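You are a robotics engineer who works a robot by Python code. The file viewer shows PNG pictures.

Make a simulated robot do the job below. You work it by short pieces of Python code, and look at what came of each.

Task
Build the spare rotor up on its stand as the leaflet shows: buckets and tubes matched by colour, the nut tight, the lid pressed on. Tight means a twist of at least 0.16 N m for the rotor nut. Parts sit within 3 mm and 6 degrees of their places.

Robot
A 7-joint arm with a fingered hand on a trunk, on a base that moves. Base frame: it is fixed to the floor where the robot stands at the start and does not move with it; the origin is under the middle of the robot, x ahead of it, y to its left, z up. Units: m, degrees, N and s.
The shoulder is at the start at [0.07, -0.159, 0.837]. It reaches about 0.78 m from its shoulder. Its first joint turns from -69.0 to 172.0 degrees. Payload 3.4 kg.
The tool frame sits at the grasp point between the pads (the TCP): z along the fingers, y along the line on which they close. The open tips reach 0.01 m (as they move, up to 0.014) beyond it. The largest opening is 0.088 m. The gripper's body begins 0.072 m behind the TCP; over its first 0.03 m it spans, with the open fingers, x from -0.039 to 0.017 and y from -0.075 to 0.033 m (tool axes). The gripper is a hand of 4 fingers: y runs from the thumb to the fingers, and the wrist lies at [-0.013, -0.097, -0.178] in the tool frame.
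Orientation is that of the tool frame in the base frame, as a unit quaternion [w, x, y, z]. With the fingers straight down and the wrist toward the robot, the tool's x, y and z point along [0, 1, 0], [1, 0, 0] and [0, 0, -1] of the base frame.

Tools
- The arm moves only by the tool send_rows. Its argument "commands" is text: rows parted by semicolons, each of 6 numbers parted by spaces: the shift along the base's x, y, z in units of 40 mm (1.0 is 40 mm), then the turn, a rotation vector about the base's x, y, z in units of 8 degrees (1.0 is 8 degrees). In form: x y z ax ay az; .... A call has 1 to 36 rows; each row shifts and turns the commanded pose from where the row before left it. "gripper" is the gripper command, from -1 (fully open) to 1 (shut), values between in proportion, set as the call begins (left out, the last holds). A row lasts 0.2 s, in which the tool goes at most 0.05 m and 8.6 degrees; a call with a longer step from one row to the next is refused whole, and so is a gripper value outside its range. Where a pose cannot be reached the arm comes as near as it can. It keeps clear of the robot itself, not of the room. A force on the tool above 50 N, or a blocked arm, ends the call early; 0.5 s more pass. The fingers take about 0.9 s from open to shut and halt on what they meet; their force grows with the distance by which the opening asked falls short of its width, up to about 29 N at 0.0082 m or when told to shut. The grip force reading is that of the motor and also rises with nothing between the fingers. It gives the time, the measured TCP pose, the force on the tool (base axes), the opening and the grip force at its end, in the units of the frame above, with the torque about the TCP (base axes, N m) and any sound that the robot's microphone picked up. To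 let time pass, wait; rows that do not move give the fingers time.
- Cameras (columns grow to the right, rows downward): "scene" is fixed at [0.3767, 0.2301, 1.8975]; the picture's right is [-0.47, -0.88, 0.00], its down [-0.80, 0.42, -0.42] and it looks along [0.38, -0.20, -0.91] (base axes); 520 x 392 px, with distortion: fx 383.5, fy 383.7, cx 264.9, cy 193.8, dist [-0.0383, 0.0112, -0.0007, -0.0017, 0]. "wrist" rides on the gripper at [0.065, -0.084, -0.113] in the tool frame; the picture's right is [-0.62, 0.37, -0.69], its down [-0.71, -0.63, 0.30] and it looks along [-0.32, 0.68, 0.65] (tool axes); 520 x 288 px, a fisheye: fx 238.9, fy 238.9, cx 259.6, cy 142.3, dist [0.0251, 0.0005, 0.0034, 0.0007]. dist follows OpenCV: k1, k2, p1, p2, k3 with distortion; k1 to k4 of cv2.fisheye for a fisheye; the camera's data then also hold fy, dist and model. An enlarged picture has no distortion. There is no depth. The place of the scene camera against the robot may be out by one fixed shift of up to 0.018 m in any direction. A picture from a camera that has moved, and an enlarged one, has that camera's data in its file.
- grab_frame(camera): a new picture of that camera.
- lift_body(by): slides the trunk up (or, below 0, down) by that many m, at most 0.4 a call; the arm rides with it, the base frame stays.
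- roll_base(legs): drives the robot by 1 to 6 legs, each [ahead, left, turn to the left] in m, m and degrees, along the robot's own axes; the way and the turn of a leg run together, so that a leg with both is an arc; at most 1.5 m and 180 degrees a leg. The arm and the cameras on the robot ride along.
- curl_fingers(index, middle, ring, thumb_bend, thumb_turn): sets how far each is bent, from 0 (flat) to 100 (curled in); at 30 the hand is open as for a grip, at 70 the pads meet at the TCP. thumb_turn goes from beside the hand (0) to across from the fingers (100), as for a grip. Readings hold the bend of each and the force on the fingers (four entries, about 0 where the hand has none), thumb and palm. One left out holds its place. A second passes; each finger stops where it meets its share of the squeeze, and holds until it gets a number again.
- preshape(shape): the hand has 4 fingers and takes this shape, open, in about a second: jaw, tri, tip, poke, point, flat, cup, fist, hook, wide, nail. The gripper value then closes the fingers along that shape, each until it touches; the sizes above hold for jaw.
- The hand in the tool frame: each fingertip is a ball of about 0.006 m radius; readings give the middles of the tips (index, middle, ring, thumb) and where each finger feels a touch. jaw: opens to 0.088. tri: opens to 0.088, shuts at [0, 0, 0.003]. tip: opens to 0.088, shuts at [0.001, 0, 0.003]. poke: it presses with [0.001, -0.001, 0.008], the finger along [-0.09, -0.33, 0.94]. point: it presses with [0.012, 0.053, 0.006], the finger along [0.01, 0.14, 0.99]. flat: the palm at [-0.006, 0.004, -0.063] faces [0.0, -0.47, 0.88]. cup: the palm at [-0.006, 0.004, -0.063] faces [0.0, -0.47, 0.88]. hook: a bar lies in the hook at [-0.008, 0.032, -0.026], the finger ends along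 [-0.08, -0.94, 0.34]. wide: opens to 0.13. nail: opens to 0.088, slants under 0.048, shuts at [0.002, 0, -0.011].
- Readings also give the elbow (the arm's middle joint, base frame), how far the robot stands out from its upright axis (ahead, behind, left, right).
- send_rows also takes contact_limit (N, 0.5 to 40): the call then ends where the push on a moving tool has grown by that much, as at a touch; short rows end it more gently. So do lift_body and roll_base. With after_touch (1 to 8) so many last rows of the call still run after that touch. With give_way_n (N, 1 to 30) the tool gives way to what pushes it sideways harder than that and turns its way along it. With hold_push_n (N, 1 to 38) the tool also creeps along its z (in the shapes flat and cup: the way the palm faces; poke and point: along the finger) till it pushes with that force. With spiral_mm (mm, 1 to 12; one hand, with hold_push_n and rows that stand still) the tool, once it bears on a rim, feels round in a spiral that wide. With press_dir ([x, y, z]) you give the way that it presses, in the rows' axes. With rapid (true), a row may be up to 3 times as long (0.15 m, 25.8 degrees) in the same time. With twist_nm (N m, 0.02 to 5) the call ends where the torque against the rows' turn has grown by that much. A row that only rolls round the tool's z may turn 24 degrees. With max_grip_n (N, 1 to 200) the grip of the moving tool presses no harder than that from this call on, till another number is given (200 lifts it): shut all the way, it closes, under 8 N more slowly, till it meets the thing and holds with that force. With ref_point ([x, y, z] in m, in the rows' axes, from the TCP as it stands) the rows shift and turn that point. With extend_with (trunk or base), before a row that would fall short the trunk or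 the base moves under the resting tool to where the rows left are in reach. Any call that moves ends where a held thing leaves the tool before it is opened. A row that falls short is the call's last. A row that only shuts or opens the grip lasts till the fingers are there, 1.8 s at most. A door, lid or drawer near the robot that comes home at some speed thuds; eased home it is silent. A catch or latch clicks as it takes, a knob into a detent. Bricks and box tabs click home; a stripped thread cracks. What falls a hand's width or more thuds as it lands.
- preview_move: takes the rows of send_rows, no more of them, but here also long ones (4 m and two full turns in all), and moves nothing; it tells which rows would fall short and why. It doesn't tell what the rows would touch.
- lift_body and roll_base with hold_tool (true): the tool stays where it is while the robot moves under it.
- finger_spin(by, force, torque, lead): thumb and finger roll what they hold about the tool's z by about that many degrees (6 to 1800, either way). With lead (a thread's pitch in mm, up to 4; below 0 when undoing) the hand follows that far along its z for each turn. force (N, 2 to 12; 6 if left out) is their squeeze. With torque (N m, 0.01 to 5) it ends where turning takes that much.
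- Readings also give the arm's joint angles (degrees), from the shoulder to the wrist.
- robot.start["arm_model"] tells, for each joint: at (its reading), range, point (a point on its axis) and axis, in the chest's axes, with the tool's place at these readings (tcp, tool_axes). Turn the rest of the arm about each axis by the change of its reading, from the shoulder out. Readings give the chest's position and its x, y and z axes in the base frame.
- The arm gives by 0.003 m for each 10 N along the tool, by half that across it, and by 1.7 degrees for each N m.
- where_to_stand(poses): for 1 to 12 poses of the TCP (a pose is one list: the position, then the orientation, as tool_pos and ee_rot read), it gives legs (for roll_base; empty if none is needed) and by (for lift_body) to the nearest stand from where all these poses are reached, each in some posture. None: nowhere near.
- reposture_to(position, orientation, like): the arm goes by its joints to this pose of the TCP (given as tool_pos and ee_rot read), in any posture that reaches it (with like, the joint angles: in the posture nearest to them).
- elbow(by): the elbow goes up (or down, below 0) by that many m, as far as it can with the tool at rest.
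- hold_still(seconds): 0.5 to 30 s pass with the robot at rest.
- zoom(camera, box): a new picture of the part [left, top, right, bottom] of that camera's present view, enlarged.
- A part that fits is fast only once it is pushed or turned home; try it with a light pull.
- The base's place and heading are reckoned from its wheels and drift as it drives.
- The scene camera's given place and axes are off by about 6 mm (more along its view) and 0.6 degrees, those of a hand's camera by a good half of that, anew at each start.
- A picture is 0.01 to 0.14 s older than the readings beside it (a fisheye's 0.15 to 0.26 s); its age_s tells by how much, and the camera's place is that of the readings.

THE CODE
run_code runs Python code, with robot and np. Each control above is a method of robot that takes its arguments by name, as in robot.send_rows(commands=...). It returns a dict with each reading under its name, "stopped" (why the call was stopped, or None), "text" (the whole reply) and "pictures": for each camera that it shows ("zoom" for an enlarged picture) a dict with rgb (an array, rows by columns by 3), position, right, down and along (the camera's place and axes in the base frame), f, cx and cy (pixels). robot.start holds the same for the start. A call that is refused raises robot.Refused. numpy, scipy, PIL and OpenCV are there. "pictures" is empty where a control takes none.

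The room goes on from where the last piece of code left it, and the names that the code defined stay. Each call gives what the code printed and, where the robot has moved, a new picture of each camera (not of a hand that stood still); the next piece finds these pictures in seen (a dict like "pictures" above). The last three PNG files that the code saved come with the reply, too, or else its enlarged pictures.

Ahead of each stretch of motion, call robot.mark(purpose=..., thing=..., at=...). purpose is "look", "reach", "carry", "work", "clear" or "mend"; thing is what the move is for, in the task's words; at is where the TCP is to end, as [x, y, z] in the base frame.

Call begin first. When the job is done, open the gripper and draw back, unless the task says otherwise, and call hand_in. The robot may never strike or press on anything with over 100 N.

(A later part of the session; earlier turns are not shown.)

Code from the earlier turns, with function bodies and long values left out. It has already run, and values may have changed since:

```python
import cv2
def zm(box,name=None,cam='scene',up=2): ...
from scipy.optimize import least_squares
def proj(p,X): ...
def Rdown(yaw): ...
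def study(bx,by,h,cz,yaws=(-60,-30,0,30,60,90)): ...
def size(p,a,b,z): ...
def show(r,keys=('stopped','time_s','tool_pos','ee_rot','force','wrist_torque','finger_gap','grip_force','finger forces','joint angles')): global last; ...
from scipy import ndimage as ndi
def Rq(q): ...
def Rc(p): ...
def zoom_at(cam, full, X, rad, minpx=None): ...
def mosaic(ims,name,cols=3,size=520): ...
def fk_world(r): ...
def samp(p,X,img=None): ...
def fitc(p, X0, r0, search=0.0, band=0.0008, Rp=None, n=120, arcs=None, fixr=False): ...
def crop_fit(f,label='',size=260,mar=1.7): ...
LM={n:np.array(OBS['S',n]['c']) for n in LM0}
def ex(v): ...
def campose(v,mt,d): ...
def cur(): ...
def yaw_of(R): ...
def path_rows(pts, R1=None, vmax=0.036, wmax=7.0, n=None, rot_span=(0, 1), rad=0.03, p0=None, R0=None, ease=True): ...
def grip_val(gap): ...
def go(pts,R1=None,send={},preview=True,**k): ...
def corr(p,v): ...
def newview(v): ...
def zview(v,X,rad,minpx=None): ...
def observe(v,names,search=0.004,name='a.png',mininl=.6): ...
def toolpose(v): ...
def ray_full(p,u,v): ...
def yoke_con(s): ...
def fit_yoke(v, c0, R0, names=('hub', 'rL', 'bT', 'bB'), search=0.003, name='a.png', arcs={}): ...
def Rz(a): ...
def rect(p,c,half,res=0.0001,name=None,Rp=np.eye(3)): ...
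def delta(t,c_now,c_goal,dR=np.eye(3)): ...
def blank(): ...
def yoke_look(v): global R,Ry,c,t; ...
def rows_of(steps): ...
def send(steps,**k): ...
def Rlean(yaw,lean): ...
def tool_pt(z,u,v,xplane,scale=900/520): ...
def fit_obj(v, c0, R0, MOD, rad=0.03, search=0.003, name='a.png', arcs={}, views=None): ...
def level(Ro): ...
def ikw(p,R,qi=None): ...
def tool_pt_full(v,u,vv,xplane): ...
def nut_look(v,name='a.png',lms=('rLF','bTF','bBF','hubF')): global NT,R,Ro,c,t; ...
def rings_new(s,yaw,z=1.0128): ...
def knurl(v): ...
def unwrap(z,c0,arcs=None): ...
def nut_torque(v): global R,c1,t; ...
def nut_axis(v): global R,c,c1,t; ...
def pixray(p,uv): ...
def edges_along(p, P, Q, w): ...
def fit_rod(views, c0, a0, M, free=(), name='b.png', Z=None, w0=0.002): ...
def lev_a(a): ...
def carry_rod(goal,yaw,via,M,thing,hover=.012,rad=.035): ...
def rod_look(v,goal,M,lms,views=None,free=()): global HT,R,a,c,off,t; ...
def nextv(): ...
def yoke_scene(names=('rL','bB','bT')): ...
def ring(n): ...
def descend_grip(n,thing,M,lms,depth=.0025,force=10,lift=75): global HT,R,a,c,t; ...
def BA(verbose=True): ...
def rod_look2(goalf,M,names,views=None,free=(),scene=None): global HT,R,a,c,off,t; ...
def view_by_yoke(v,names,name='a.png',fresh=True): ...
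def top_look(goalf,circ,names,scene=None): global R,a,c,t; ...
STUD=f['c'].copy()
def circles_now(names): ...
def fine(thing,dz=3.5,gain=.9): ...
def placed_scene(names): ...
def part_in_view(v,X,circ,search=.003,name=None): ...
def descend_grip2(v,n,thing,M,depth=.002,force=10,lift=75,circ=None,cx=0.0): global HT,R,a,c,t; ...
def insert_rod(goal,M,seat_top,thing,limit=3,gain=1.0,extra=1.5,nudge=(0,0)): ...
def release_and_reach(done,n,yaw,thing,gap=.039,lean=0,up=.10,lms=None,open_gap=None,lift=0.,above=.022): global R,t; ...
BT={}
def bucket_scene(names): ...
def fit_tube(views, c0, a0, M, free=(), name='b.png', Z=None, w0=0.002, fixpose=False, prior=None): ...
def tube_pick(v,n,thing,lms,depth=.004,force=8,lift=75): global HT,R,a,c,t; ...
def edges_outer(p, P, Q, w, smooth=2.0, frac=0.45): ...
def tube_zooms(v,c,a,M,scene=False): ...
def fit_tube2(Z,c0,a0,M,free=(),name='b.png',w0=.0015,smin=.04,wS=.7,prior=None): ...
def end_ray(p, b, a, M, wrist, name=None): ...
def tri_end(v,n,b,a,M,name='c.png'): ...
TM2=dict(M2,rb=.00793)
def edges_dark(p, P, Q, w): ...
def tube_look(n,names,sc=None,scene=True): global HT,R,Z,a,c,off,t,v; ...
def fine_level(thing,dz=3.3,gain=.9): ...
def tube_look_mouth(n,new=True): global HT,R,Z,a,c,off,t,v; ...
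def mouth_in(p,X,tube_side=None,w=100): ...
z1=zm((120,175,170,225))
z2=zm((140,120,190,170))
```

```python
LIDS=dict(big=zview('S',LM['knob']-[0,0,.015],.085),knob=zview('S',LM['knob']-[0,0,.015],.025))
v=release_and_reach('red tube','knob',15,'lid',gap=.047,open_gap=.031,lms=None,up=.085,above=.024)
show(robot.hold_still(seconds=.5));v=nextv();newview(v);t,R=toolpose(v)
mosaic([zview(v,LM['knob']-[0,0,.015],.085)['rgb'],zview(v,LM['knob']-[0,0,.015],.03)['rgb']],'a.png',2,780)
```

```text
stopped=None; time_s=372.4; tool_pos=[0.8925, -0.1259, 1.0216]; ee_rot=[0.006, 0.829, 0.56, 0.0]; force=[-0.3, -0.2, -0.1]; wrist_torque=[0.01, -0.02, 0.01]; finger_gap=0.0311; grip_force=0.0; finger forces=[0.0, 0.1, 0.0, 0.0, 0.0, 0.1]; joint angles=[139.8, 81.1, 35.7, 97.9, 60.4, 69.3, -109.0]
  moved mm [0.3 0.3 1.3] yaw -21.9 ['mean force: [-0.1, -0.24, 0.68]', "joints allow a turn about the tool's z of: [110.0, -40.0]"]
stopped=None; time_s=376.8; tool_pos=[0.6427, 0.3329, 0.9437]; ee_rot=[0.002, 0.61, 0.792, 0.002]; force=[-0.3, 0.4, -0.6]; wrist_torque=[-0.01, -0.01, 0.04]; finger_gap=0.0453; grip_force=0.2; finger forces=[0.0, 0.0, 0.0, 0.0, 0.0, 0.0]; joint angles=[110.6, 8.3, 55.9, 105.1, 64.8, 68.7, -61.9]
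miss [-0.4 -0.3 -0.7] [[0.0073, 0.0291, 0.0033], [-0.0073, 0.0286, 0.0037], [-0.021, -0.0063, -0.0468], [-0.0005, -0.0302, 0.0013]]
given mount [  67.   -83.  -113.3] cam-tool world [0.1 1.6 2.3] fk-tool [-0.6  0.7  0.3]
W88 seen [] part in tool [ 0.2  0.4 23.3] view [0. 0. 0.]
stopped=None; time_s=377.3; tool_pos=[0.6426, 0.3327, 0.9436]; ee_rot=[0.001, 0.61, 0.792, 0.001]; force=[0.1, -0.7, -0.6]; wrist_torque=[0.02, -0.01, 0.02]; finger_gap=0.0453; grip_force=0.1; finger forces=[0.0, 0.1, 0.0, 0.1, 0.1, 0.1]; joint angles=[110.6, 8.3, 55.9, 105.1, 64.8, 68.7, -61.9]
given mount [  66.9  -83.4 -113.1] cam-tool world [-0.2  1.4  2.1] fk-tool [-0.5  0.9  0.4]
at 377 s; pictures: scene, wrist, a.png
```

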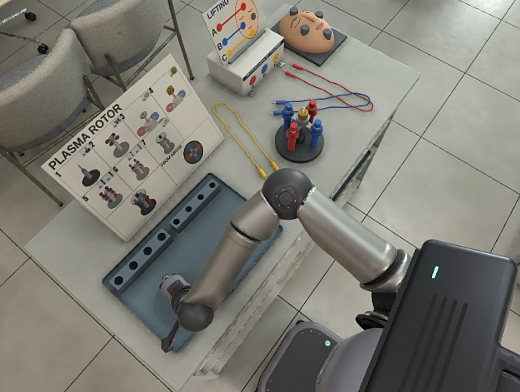

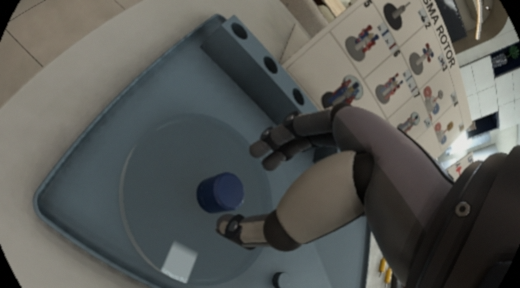

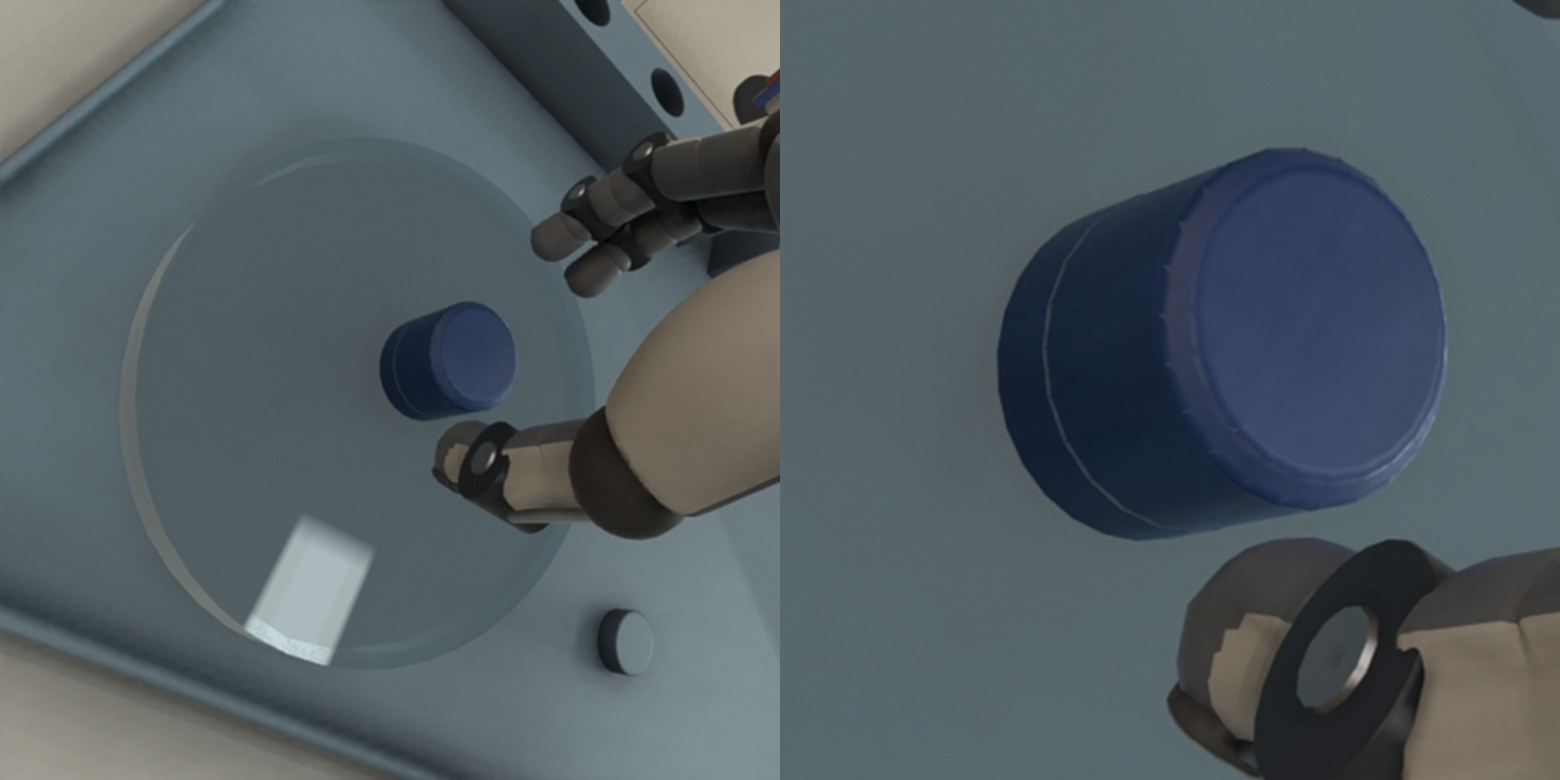

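```python
zk=zview(v,LM['knob']-[0,0,.015],.03);s=zk['rgb'].shape[1]/780
K=LM['knob'];o=zk['position'];u=(o-K)*[1,1,0];u/=np.linalg.norm(u)
for name,px,r_ in [('top near',(417,335),.0115),('chamfer',(385,345),.0135),('disc',(266,375),.0135),('bottom',(220,388),.0135)]:
    d=pixray(zk,np.array([px])*s)[0];k=((K+u*r_-o)@u)/(d@u);print(name,((o+k*d-K)*1e3).round(1))
f=fitc(LIDS['knob'],K,.0115,search=.002);print('scene top',f['c'],f['r'],f['inl'])
f=fitc(LIDS['knob'],K-[0,0,.002],.0135,search=.002);print('scene chamfer',f['c'],f['r'],f['inl'])
f=fitc(zk,K,.0115,search=.003);print('wrist top',f['c'],f['r'],f['inl'])
mosaic([zview('S',STUD-[0,0,.04],.075)['rgb'],zview('S',STUD-[0,0,.01],.02)['rgb']],'a.png',2,780)
```

```text
top near [-9.9  6.2  2.2]
chamfer [-11.7   6.9   0.9]
disc [-11.6   7.2 -15.2]
bottom [-11.6   7.2 -22.2]
scene top [0.644  0.3333 0.9204] 0.011599586257952129 0.9583333333333334
scene chamfer [0.6442 0.3336 0.9184] 0.013762374087842566 0.9
wrist top [0.6456 0.3327 0.9204] 0.011970771933400015 0.5833333333333334
at 377 s; pictures: a.png
```

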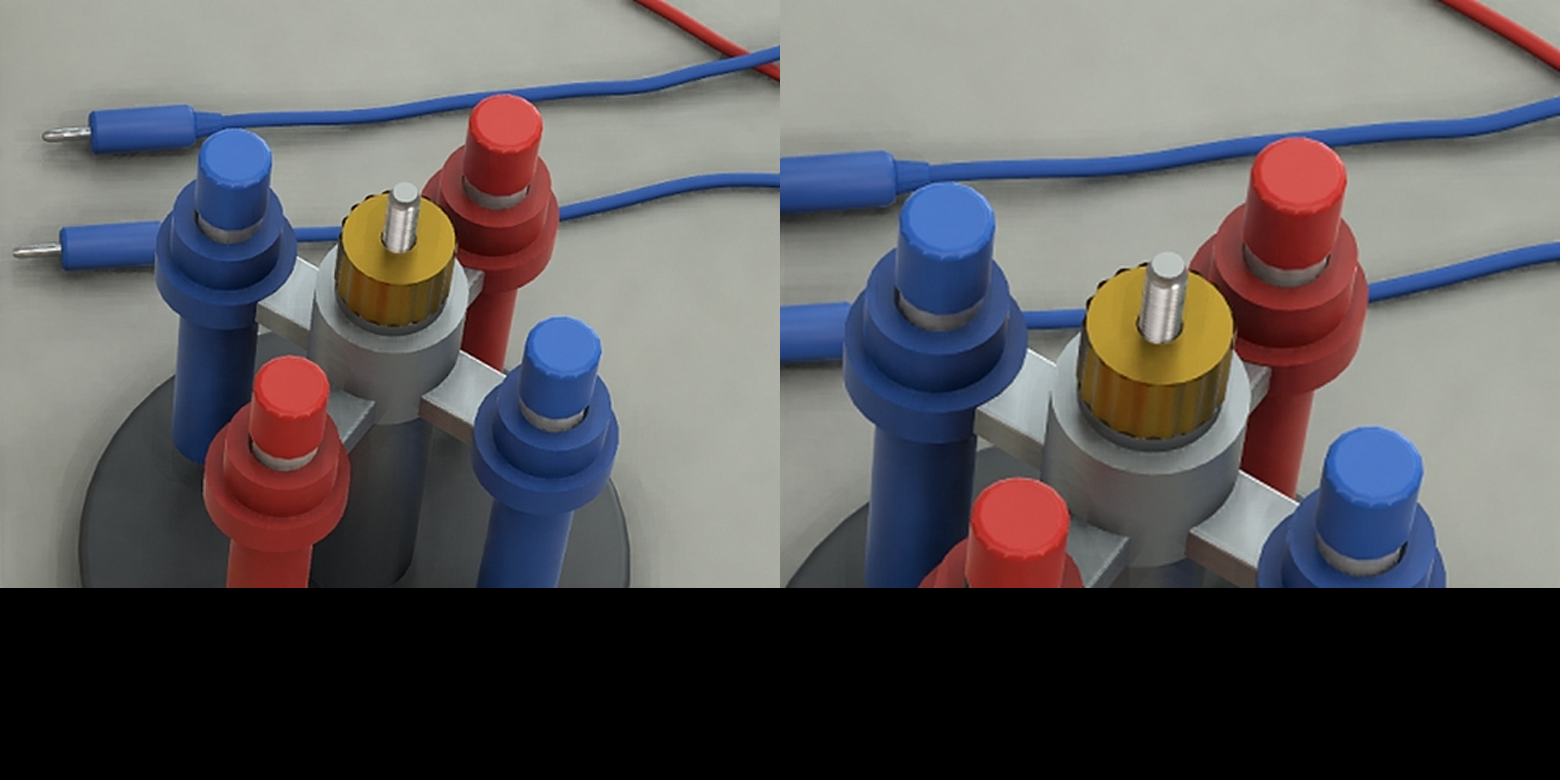

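```python
KS=fitc(LIDS['knob'],K,.0116,search=.002)['c']
def knob_fit(p,c0,a0,M,free=(),fixa=False,w0=.0015,name='b.png',extra=None,pr=True):
    # knob outline: sides, top flat (far and near), near rim of its foot; extra: rays of the disc's rim
    c=np.array(c0,float);a=np.array(a0,float);M=dict(M);o=p['position']
    for it,w in enumerate((w0,.001,.0006,.0005)):
        x=np.cross([0,1,0],a);x/=np.linalg.norm(x);Ro=np.array([x,np.cross(a,x),a]).T
        u=(o-c)-((o-c)@a)*a;du=np.linalg.norm(u);u/=du;n=np.cross(a,u);wp=max(3,w*p['f']/np.linalg.norm(o-c));D=[];sa=M['rb']/du
        for sg in (1,-1):
            e=sa*u+sg*np.sqrt(1-sa*sa)*n;P=c-np.linspace(.004,M['L']-.001,24)[:,None]*a+M['rb']*e;D.append((('side',),pixray(p,edges_along(p,P,P+.001*e,wp))))
        for hk,rk,sg,w_ in M['RIM']:
            th=np.radians(np.linspace(-w_,w_,50));E=sg*np.cos(th)[:,None]*u+np.sin(th)[:,None]*n;P=c-M[hk]*a+M[rk]*E;D.append((('rim',hk,rk),pixray(p,edges_along(p,P,P+.001*E,wp if hk!='ht' else min(wp,5)))))
        def res(x):
            cc=c+x[:3];aa=Ro@ex([x[3],x[4],0])[:,2];MM=dict(M);MM.update({k:M[k]+x[5+i] for i,k in enumerate(free)});out=[]
            for kind,d in D:
                if kind[0]=='side': nn=np.cross(d,aa);e=np.abs(nn@(cc-o))/np.linalg.norm(nn,axis=1)-MM['rb']
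                else: q=cc-MM[kind[1]]*aa;e=np.linalg.norm(o+d*(((q-o)@aa)/(d@aa))[:,None]-q,axis=1)-MM[kind[2]]
                out.append(e)
            out.append((aa-a0)[:2]*(10 if fixa else .005));return np.concatenate(out)*1e3
        s=least_squares(res,np.zeros(5+len(free)),loss='cauchy' if it else 'soft_l1',f_scale=.12,x_scale=1e-3)
        c=c+s.x[:3];a=Ro@ex([s.x[3],s.x[4],0])[:,2];M.update({k:M[k]+s.x[5+i] for i,k in enumerate(free)})
    im=p['rgb'].copy();k=0;rep=[]
    for kind,d in D:
        if len(d):
            for uv,e in zip(proj(p,o+d),s.fun[k:k+len(d)]): cv2.circle(im,tuple(np.round(uv).astype(int)),1,(0,255,0) if abs(e)<.2 else (255,0,255),-1)
            rep.append('%s %.2f/%d'%(kind[-2:],np.median(s.fun[k:k+len(d)]),len(d)))
        k+=len(d)
    if name: mosaic([im],name,1,780)
    if pr: print('knob top',c,'tilt',np.degrees(a[:2]).round(2),'med',np.median(np.abs(s.fun)).round(3),{k:round(float(M[k])*1e3,2) for k in free},rep)
    return c,a,M,im
KM=dict(rb=.01376,rt=.0116,ht=0.,hf=.0015,rf=.0133,hd=.0175,L=.0245,RIM=[('ht','rt',1,70),('hf','rf',-1,65),('L','rb',1,75)])
c,a,KM1,im=knob_fit(zk,K+[.0015,-.0005,.0012],np.array([0,0,1.]),KM,free=('L','rf'),fixa=True,name=None,w0=.002)
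cS,aS,KM2,im2=knob_fit(LIDS['knob'],KS,np.array([0,0,1.]),KM1,fixa=True,name=None,w0=.001)
mosaic([im,im2],'b.png',2,780)
mosaic([cv2.convertScaleAbs(x,alpha=3.2,beta=-190) for x in (zview(v,LM['knob']-[0,0,.025],.085)['rgb'],LIDS['big']['rgb'])],'c.png',2,780)
```

```text
knob top [0.643  0.3339 0.9238] tilt [0. 0.] med 0.046 {'L': 24.87, 'rf': 13.07} ["('side',) 0.00/24", "('side',) -0.04/24", "('ht', 'rt') 0.00/36", "('hf', 'rf') -0.01/49", "('L', 'rb') 0.00/50"]
knob top [0.6384 0.331  0.9434] tilt [-0. -0.] med 0.093 {} ["('side',) -0.15/24", "('side',) -0.12/24", "('ht', 'rt') 0.08/50", "('hf', 'rf') 0.09/50", "('L', 'rb') 0.00/50"]
at 377 s; pictures: b.png, c.png
```

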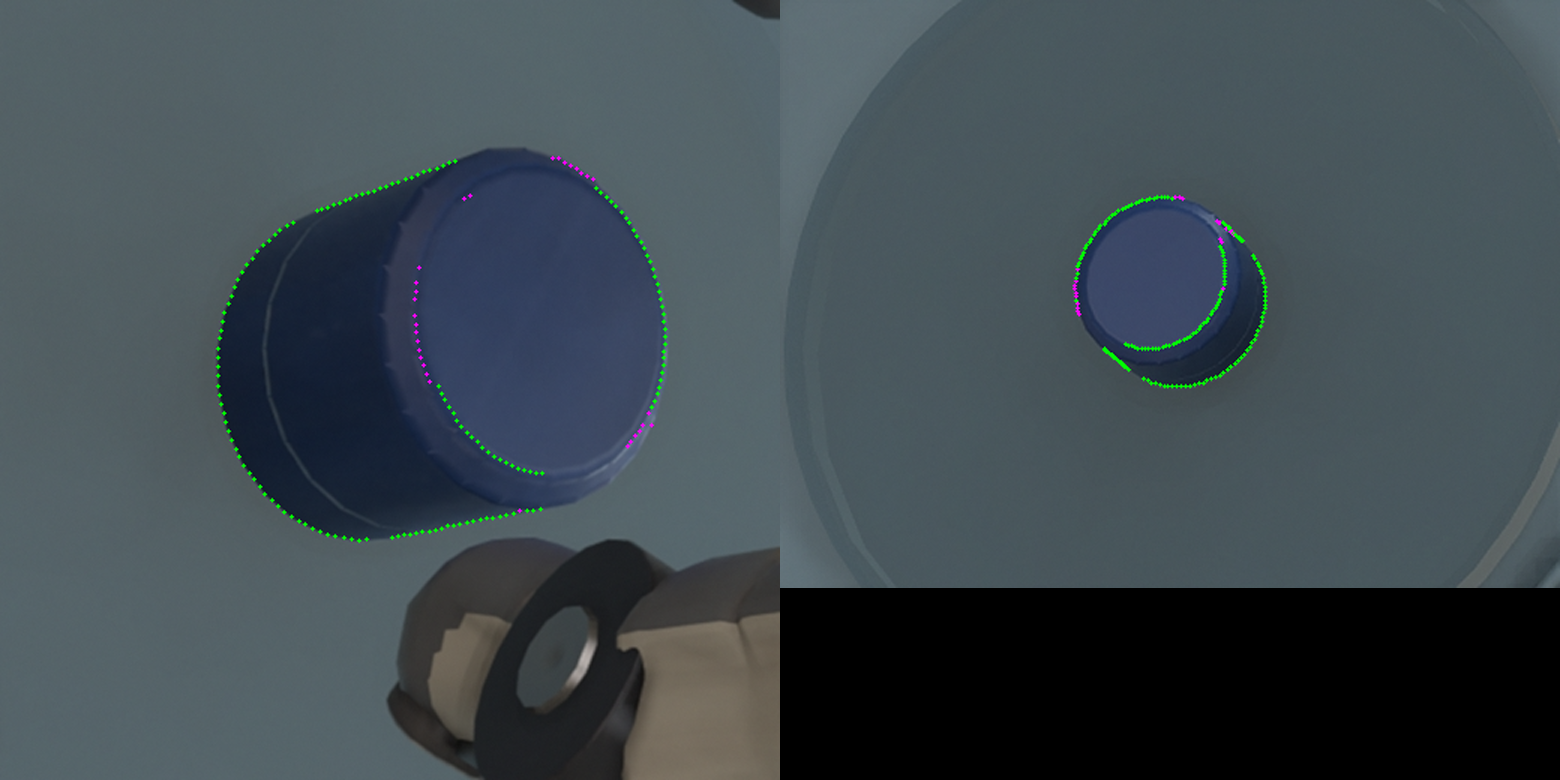

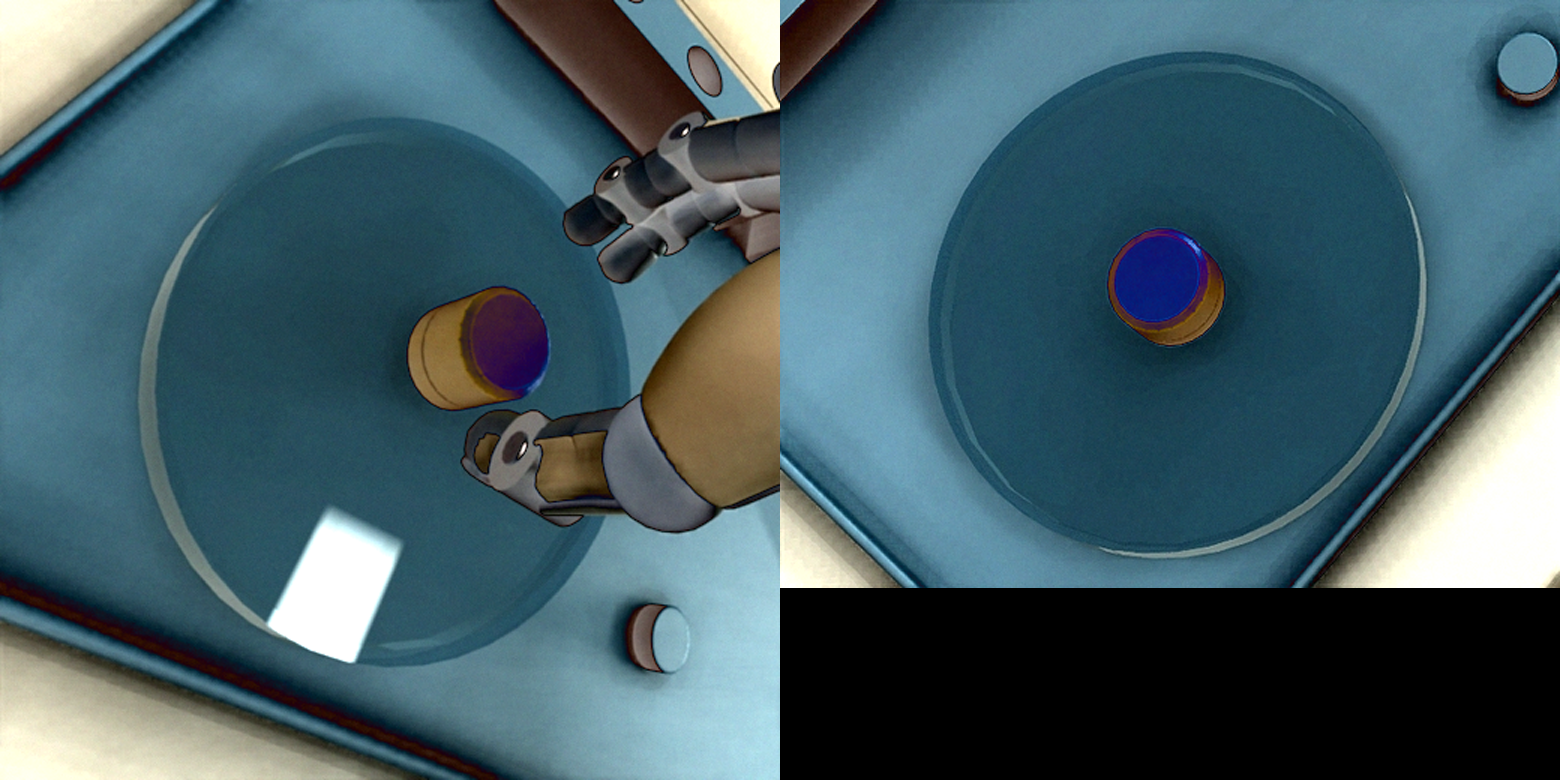

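```python
sc=13.97/13.76;KM={k:(x*sc if k!='RIM' else x) for k,x in KM1.items()}
c,a,KM,im=knob_fit(zk,c+[.001,-.0007,-.0024],np.array([0,0,1.]),KM,fixa=True,name=None,w0=.001);print('in tool',(R.T@(c-t)*1e3).round(1))
# disc rim in this view and in the scene
zb=zview(v,c-[0,0,.025],.085)
for p,cc in ((zb,c),(LIDS['big'],KS)):
    az=np.degrees(np.arctan2(*(p['position']-cc)[[1,0]]))
    for nm,h,arc in (('far top',.0253,(az+110,az+250)),('near top',.0253,(az-60,az+60)),('near foot',.035,(az-60,az+60))):
        f=fitc(p,cc-[0,0,h],.069,band=.002,arcs=[arc],n=240)
        if f: print(nm,'radii about the knob axis',np.percentile(np.linalg.norm(f['pts'][:,:2]-cc[:2],axis=1)*1e3,[10,50,90]).round(1),len(f['pts']))
want=np.array([0.0,0.0,-.011]);tgt=cur()[0]+(c-R@want)-t;KW=c.copy()
robot.mark(purpose='reach',thing='lid',at=tgt.round(4).tolist())
r=go([tgt],None,n=4,send=dict(contact_limit=4,gripper=grip_val(.042)))
v=nextv();newview(v);t,R=toolpose(v)
c,a,_,im=knob_fit(zview(v,KW-[0,0,.012],.028),t+R@want,np.array([0,0,1.]),KM,fixa=True,w0=.002);print('in tool',(R.T@(c-t)*1e3).round(1),r['fingertips'])
```

```text
knob top [0.6445 0.3333 0.9218] tilt [0. 0.] med 0.047 {} ["('side',) 0.01/24", "('side',) -0.04/24", "('ht', 'rt') 0.00/36", "('hf', 'rf') -0.01/50", "('L', 'rb') 0.00/50"]
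in tool [ 0.1  1.9 21.8]
far top radii about the knob axis [69.1 69.3 69.5] 68
near top radii about the knob axis [69.3 69.3 69.5] 76
near foot radii about the knob axis [69.4 70.  70.1] 63
far top radii about the knob axis [69.1 69.3 69.4] 93
near top radii about the knob axis [68.5 68.7 68.8] 80
near foot radii about the knob axis [68.3 69.2 69.3] 62
stopped=None; time_s=379.4; tool_pos=[0.6436, 0.3328, 0.9108]; ee_rot=[0.002, 0.611, 0.792, 0.002]; force=[-0.6, 0.0, -0.8]; wrist_torque=[-0.04, -0.02, -0.02]; finger_gap=0.0424; grip_force=0.1; finger forces=[0.0, 0.0, 0.0, 0.0, 0.1, 0.0]; joint angles=[106.7, 6.5, 53.2, 102.8, 61.0, 67.0, -59.2]
  rows 4 miss mm [-0.9 -0.5 -0. ] yaw 14.7 tilt [0.32 0.04] ["joints allow a turn about the tool's z of: [300.0, -220.0]"]
given mount [  65.9  -82.7 -112.8] cam-tool world [0.6 0.6 1.8] fk-tool [-0.1  1.3  0.4]
knob top [0.6433 0.3328 0.922 ] tilt [-0.  0.] med 0.084 {} ["('side',) -0.01/24", "('side',) -0.09/24", "('ht', 'rt') 0.41/45", "('hf', 'rf') 0.04/50", "('L', 'rb') -0.02/50"]
in tool [  0.1  -0.3 -11.2] [[0.0079, 0.0269, 0.0033], [-0.007, 0.0286, 0.003], [-0.021, -0.0063, -0.0468], [-0.0001, -0.0273, 0.0016]]
at 379 s; pictures: scene, wrist, b.png
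```

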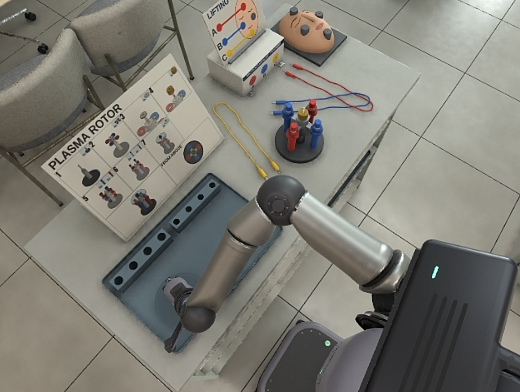

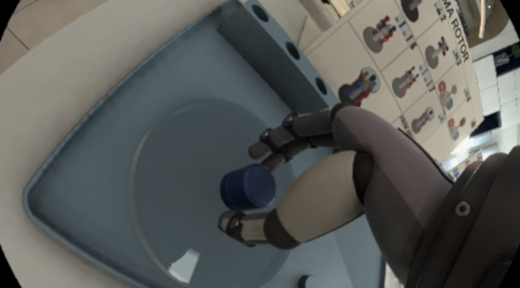

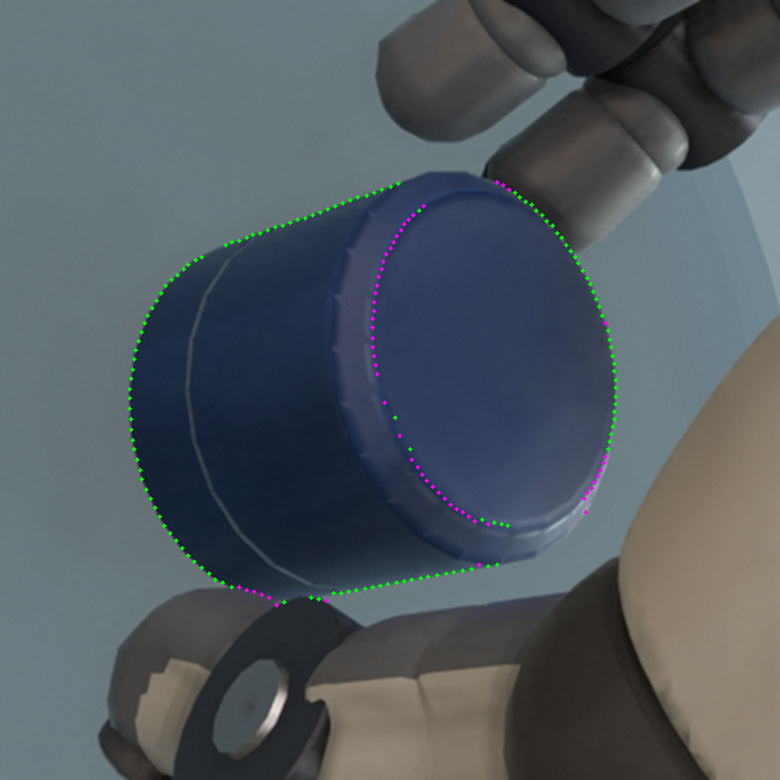

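```python
r=send([(0,0,0)]*3,gripper=1,max_grip_n=16);print(r['fingertips'])
assert r['grip_force']>3
robot.mark(purpose='carry',thing='lid',at=(cur()[0]+[0,0,.075]).round(4).tolist())
r=send([(0,0,k) for k in (5,10,16,18,16,10,0)]);print(r['fingertips'])
v=nextv();newview(v);t,R=toolpose(v)
c,a,_,im=knob_fit(zview(v,t+R@[0,0,.002],.028),t+R@want,np.array([0,0,1.]),KM,w0=.002,name=None);print('in tool',(R.T@(c-t)*1e3).round(1))
zb=zview(v,c-[0,0,.028],.09);mosaic([im,zb['rgb']],'b.png',2,780)
```

```text
stopped=None; time_s=381.2; tool_pos=[0.6435, 0.3327, 0.9105]; ee_rot=[0.001, 0.61, 0.792, 0.001]; force=[-0.5, 0.4, -0.1]; wrist_torque=[0.0, 0.04, 0.02]; finger_gap=0.0205; grip_force=15.5; finger forces=[7.0, 6.6, 0.0, 0.1, 13.9, 0.1]; joint angles=[106.7, 6.5, 53.1, 102.8, 61.0, 66.9, -59.2]
  moved mm [-0.1 -0.1 -0.3] yaw 14.8 ['mean force: [-0.03, 0.03, 0.15]', 'touch: [[0.0056, 0.0115, 0.0026], [-0.0063, 0.0114, 0.0031], -, [0.0, -0.0145, 0.0017]]', "joints allow a turn about the tool's z of: [300.0, -220.0]"]
[[0.008, 0.0141, 0.0039], [-0.0088, 0.015, 0.0025], [-0.0208, -0.0059, -0.0509], [-0.0008, -0.0178, 0.0013]]
stopped=None; time_s=382.9; tool_pos=[0.6451, 0.3339, 0.9851]; ee_rot=[0.001, 0.611, 0.792, 0.001]; force=[0.0, 0.1, -1.0]; wrist_torque=[-0.01, 0.0, 0.0]; finger_gap=0.0201; grip_force=15.9; finger forces=[7.3, 6.8, 0.1, 0.0, 14.3, 0.0]; joint angles=[114.8, 10.6, 59.4, 106.2, 69.7, 70.7, -66.3]
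  moved mm [ 1.6  1.2 74.6] yaw 14.7 ['touch: [[0.006, 0.0106, 0.0024], [-0.0059, 0.0122, 0.0024], -, [-0.0005, -0.0142, 0.0017]]', "joints allow a turn about the tool's z of: [300.0, -60.0]"]
[[0.008, 0.0141, 0.0039], [-0.0088, 0.015, 0.0025], [-0.0209, -0.0038, -0.0549], [-0.0008, -0.0178, 0.0013]]
given mount [  65.7  -83.5 -112.7] cam-tool world [0.  0.2 1.7] fk-tool [-0.5 -0.1  2.7]
knob top [0.6445 0.3344 0.9971] tilt [-1.55  0.65] med 0.077 {} ["('side',) 0.19/11", "('side',) -0.08/24", "('ht', 'rt') -0.01/50", "('hf', 'rf') 0.01/50", "('L', 'rb') 0.02/38"]
in tool [  0.6  -0.4 -12. ]
at 383 s; pictures: scene, wrist, b.png
```

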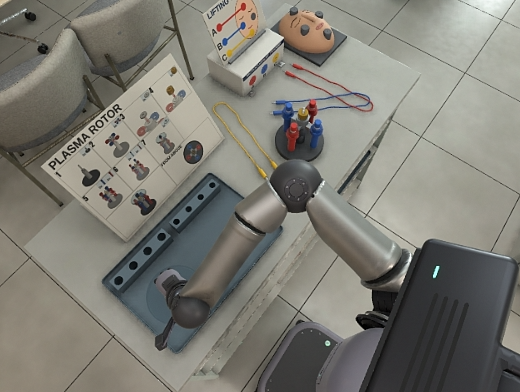

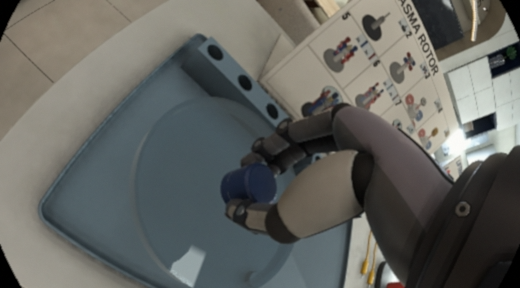

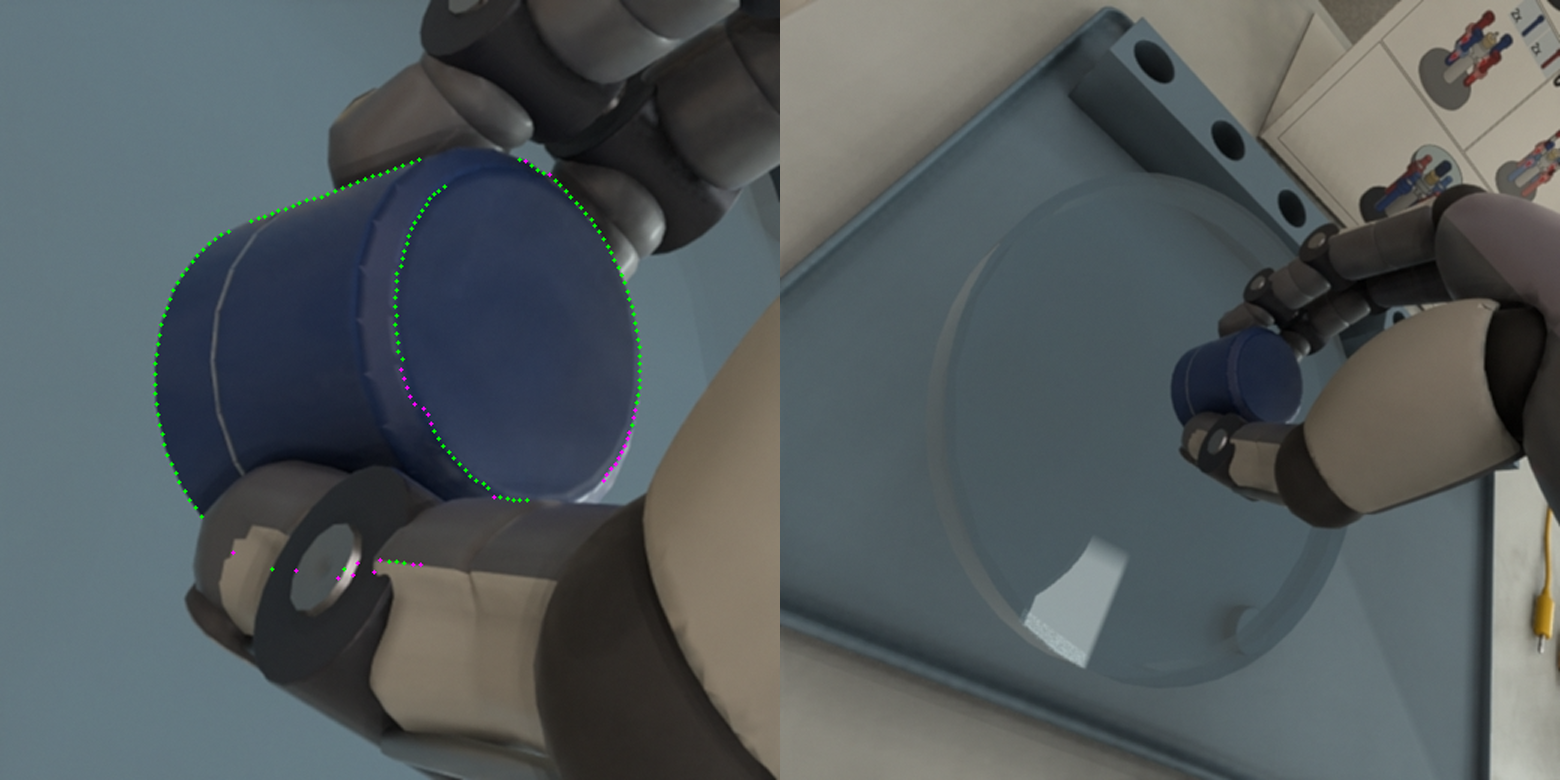

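```python
def edges_plain(p,P,Q,w,thr=.03):
    uv=proj(p,P);nn=proj(p,Q)-uv;nn/=np.linalg.norm(nn,axis=1)[:,None]
    img=cv2.GaussianBlur(np.sqrt(p['rgb'].astype(np.float32)+4),(0,0),0.8);s=np.linspace(-w,w,41);U=uv[:,None]+s[None,:,None]*nn[:,None];H,W=img.shape[:2]
    V=np.stack([ndi.map_coordinates(img[...,k],[U[...,1],U[...,0]],order=1,mode='nearest') for k in range(3)],-1);V=ndi.gaussian_filter1d(V,1.,axis=0,mode='nearest')
    G=np.linalg.norm(np.gradient(ndi.gaussian_filter1d(V,1.2,axis=1,mode='nearest'),axis=1),axis=-1);k=G.argmax(1);kk=np.clip(k,1,39);i=np.arange(len(k))
    a0,a1,a2=G[i,kk-1],G[i,kk],G[i,kk+1];of=np.clip(.5*(a0-a2)/np.minimum(a0-2*a1+a2,-1e-9),-1,1)
    ok=(k>1)&(k<39)&(uv[:,0]>w)&(uv[:,0]<W-w)&(uv[:,1]>w)&(uv[:,1]<H-w)&(a1/(s[1]-s[0])>thr)
    return (uv+(s[kk]+of*(s[1]-s[0]))[:,None]*nn)[ok]
LD=dict(KM,rd=.0693,hs=.034,hl=.0176)
def lid_fit(Z,c0,a0,M,free=(),w0=.002,name='b.png',fix=None,skip={}):
    # Z: name -> picture; names ending in k show the knob, in d the disc
    c=np.array(c0,float);a=np.array(a0,float);M=dict(M)
    for it,w in enumerate((w0,.0012,.0008,.0006)):
        x=np.cross([0,1,0],a);x/=np.linalg.norm(x);Ro=np.array([x,np.cross(a,x),a]).T;D=[]
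        for v,p in Z.items():
            o=p['position'];u=(o-c)-((o-c)@a)*a;du=np.linalg.norm(u);u/=du;n=np.cross(a,u);wp=max(2.5,w*p['f']/np.linalg.norm(o-c))
            if v[-1]=='k':
                sa=M['rb']/du
                for sg in skip.get(v,(1,-1)):
                    e=sa*u+sg*np.sqrt(1-sa*sa)*n;P=c-np.linspace(.004,M['L']-.001,24)[:,None]*a+M['rb']*e;D.append((v,('side',sg),pixray(p,edges_along(p,P,P+.001*e,wp))))
                RIM=[('hf','rf',115,245),('L','rb',-75,75)] if v[0]!='S' else [('L','rb',-75,75)]
            else: RIM=[('L','rd',-55,55),('L','rd',85,275),('hs','rd',-55,55)]
            for hk,rk,t0,t1 in RIM:
                th=np.radians(np.arange(t0,t1+1,2.5 if v[-1]=='k' else 1.5));E=np.cos(th)[:,None]*u+np.sin(th)[:,None]*n;P=c-M[hk]*a+M[rk]*E
                D.append((v,('rim',hk,rk),pixray(p,(edges_along if v[-1]=='k' else edges_plain)(p,P,P+.001*E,wp))))
        def res(x):
            cc=c+x[:3];aa=Ro@ex([x[3],x[4],0])[:,2];MM=dict(M);MM.update({k:M[k]+x[5+i] for i,k in enumerate(free)});out=[]
            for v,kind,d in D:
                o=Z[v]['position']
                if kind[0]=='side': nn=np.cross(d,aa);e=np.abs(nn@(cc-o))/np.linalg.norm(nn,axis=1)-MM['rb']
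                else: q=cc-MM[kind[1]]*aa;e=np.linalg.norm(o+d*(((q-o)@aa)/(d@aa))[:,None]-q,axis=1)-MM[kind[2]]
                out.append(e*(1 if v[-1]=='k' else .5))
            if fix: out.append(fix(cc,aa))
            return np.concatenate(out)*1e3
        s=least_squares(res,np.zeros(5+len(free)),loss='cauchy',f_scale=.12 if it else .4,x_scale=1e-3)
        c=c+s.x[:3];a=Ro@ex([s.x[3],s.x[4],0])[:,2];M.update({k:M[k]+s.x[5+i] for i,k in enumerate(free)})
    ims={v:cv2.resize(p['rgb'],None,fx=1.5,fy=1.5,interpolation=cv2.INTER_CUBIC) for v,p in Z.items()};k=0;rep=[]
    for v,kind,d in D:
        if len(d):
            for uv,e in zip(proj(Z[v],Z[v]['position']+d),s.fun[k:k+len(d)]): cv2.circle(ims[v],tuple(np.round((uv+.5)*1.5-.5).astype(int)),1,(0,255,0) if abs(e)<.2 else (255,0,255),-1)
            rep.append('%s%s %.2f/%d'%(v,kind[1],np.median(s.fun[k:k+len(d)]),len(d)))
        k+=len(d)
    if name: mosaic(list(ims.values()),name,2,780)
    print('lid top',c,'tilt',np.degrees(a[:2]).round(2),'med',np.median(np.abs(s.fun)).round(3),{k:round(float(M[k])*1e3,2) for k in free},rep)
    return c,a,M
# model from the view on the tray (level there)
c89,a89,LD=lid_fit({'Wk':zk,'Wd':corr(zb0,'W89') if False else None} if False else {'Wk':zk},KW,np.array([0,0,1.]),LD,name=None,fix=lambda cc,aa:aa[:2]*1.) 
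Z={'Wk':zview(v,c-[0,0,.012],.028),'Wd':zb}
c,a,LD1=lid_fit(Z,c,np.array([0,0,1.]),LD,free=('hs',),w0=.003);print('in tool',(R.T@(c-t)*1e3).round(1))
```

```text
lid top [0.6444 0.3333 0.9219] tilt [0. 0.] med 0.04 {} ['Wk1 -0.01/24', 'Wk-1 -0.04/24', 'Wkhf 0.00/53', 'WkL 0.00/61']
lid top [0.6452 0.3341 0.9967] tilt [-0.29 -0.12] med 0.045 {'hs': 38.25} ['Wk1 0.16/10', 'Wk-1 -0.03/24', 'Wkhf 0.09/53', 'WkL 0.02/45', 'WdL 0.00/74', 'WdL -0.04/114', 'Wdhs 0.00/74']
in tool [  0.2   0.2 -11.6]
at 383 s; pictures: b.png
```

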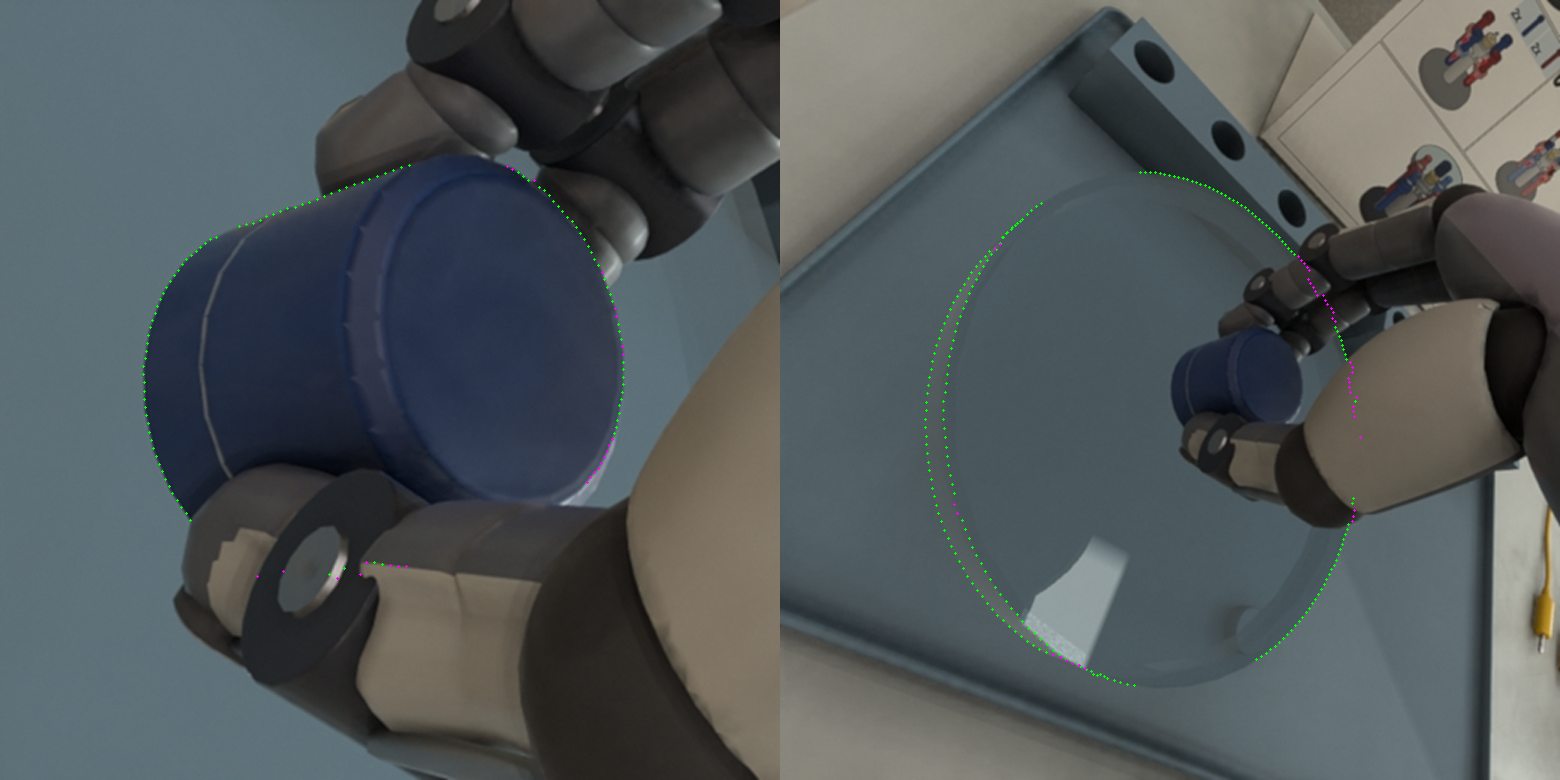

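```python
LD=LD1;HT=(R.T@(c-t),R.T@a)
S0=dict(stand=zview('S',STUD-[0,0,.12],.11),rotor=zview('S',STUD-[0,0,.04],.075),stud=zview('S',STUD,.02))
f=fitc(S0['stud'],STUD,.003,search=.002);print('stud',f['c'],f['r'],f['inl'],STUD)
LIDM=dict(L=.0275)
carry_rod(STUD,-25,[[.70,.23,1.05],[.83,-.015,1.115],1.115],LIDM,'lid',hover=.009,rad=.04)
show(robot.hold_still(seconds=.5));v=nextv();newview(v);t,R=toolpose(v);c0=t+R@HT[0]
mosaic([zview(v,c0-[0,0,.05],.10)['rgb'],zview('S',c0-[0,0,.03],.085)['rgb']],'a.png',2,780)
```

```text
stud [ 0.9126 -0.1699  1.0507] 0.0029448999750158167 1.0 [ 0.9126 -0.1699  1.0507]
stopped=None; time_s=387.3; tool_pos=[0.911, -0.1712, 1.0758]; ee_rot=[-0.001, 0.842, 0.539, -0.002]; force=[-0.2, -0.4, -0.6]; wrist_torque=[-0.01, 0.01, -0.02]; finger_gap=0.0199; grip_force=16.2; finger forces=[7.4, 6.9, 0.0, 0.0, 14.0, 0.0]; joint angles=[145.9, 80.2, 36.9, 87.7, 66.5, 72.8, -120.1]
miss [-1.3 -1.3  0.2] [[0.008, 0.0141, 0.0039], [-0.0088, 0.015, 0.0025], [-0.0209, -0.0038, -0.0549], [-0.0008, -0.0178, 0.0013]]
stopped=None; time_s=387.8; tool_pos=[0.9126, -0.1703, 1.0756]; ee_rot=[-0.001, 0.842, 0.539, -0.002]; force=[-0.8, 0.0, -1.0]; wrist_torque=[0.02, 0.01, 0.03]; finger_gap=0.0199; grip_force=16.1; finger forces=[7.5, 6.9, 0.1, 0.1, 14.0, 0.0]; joint angles=[146.0, 80.3, 37.0, 87.7, 66.5, 72.8, -120.2]
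given mount [  65.6  -83.9 -112.5] cam-tool world [-0.3  0.2  1.5] fk-tool [-0.7  0.5  1.3]
at 388 s; pictures: scene, wrist, a.png
```

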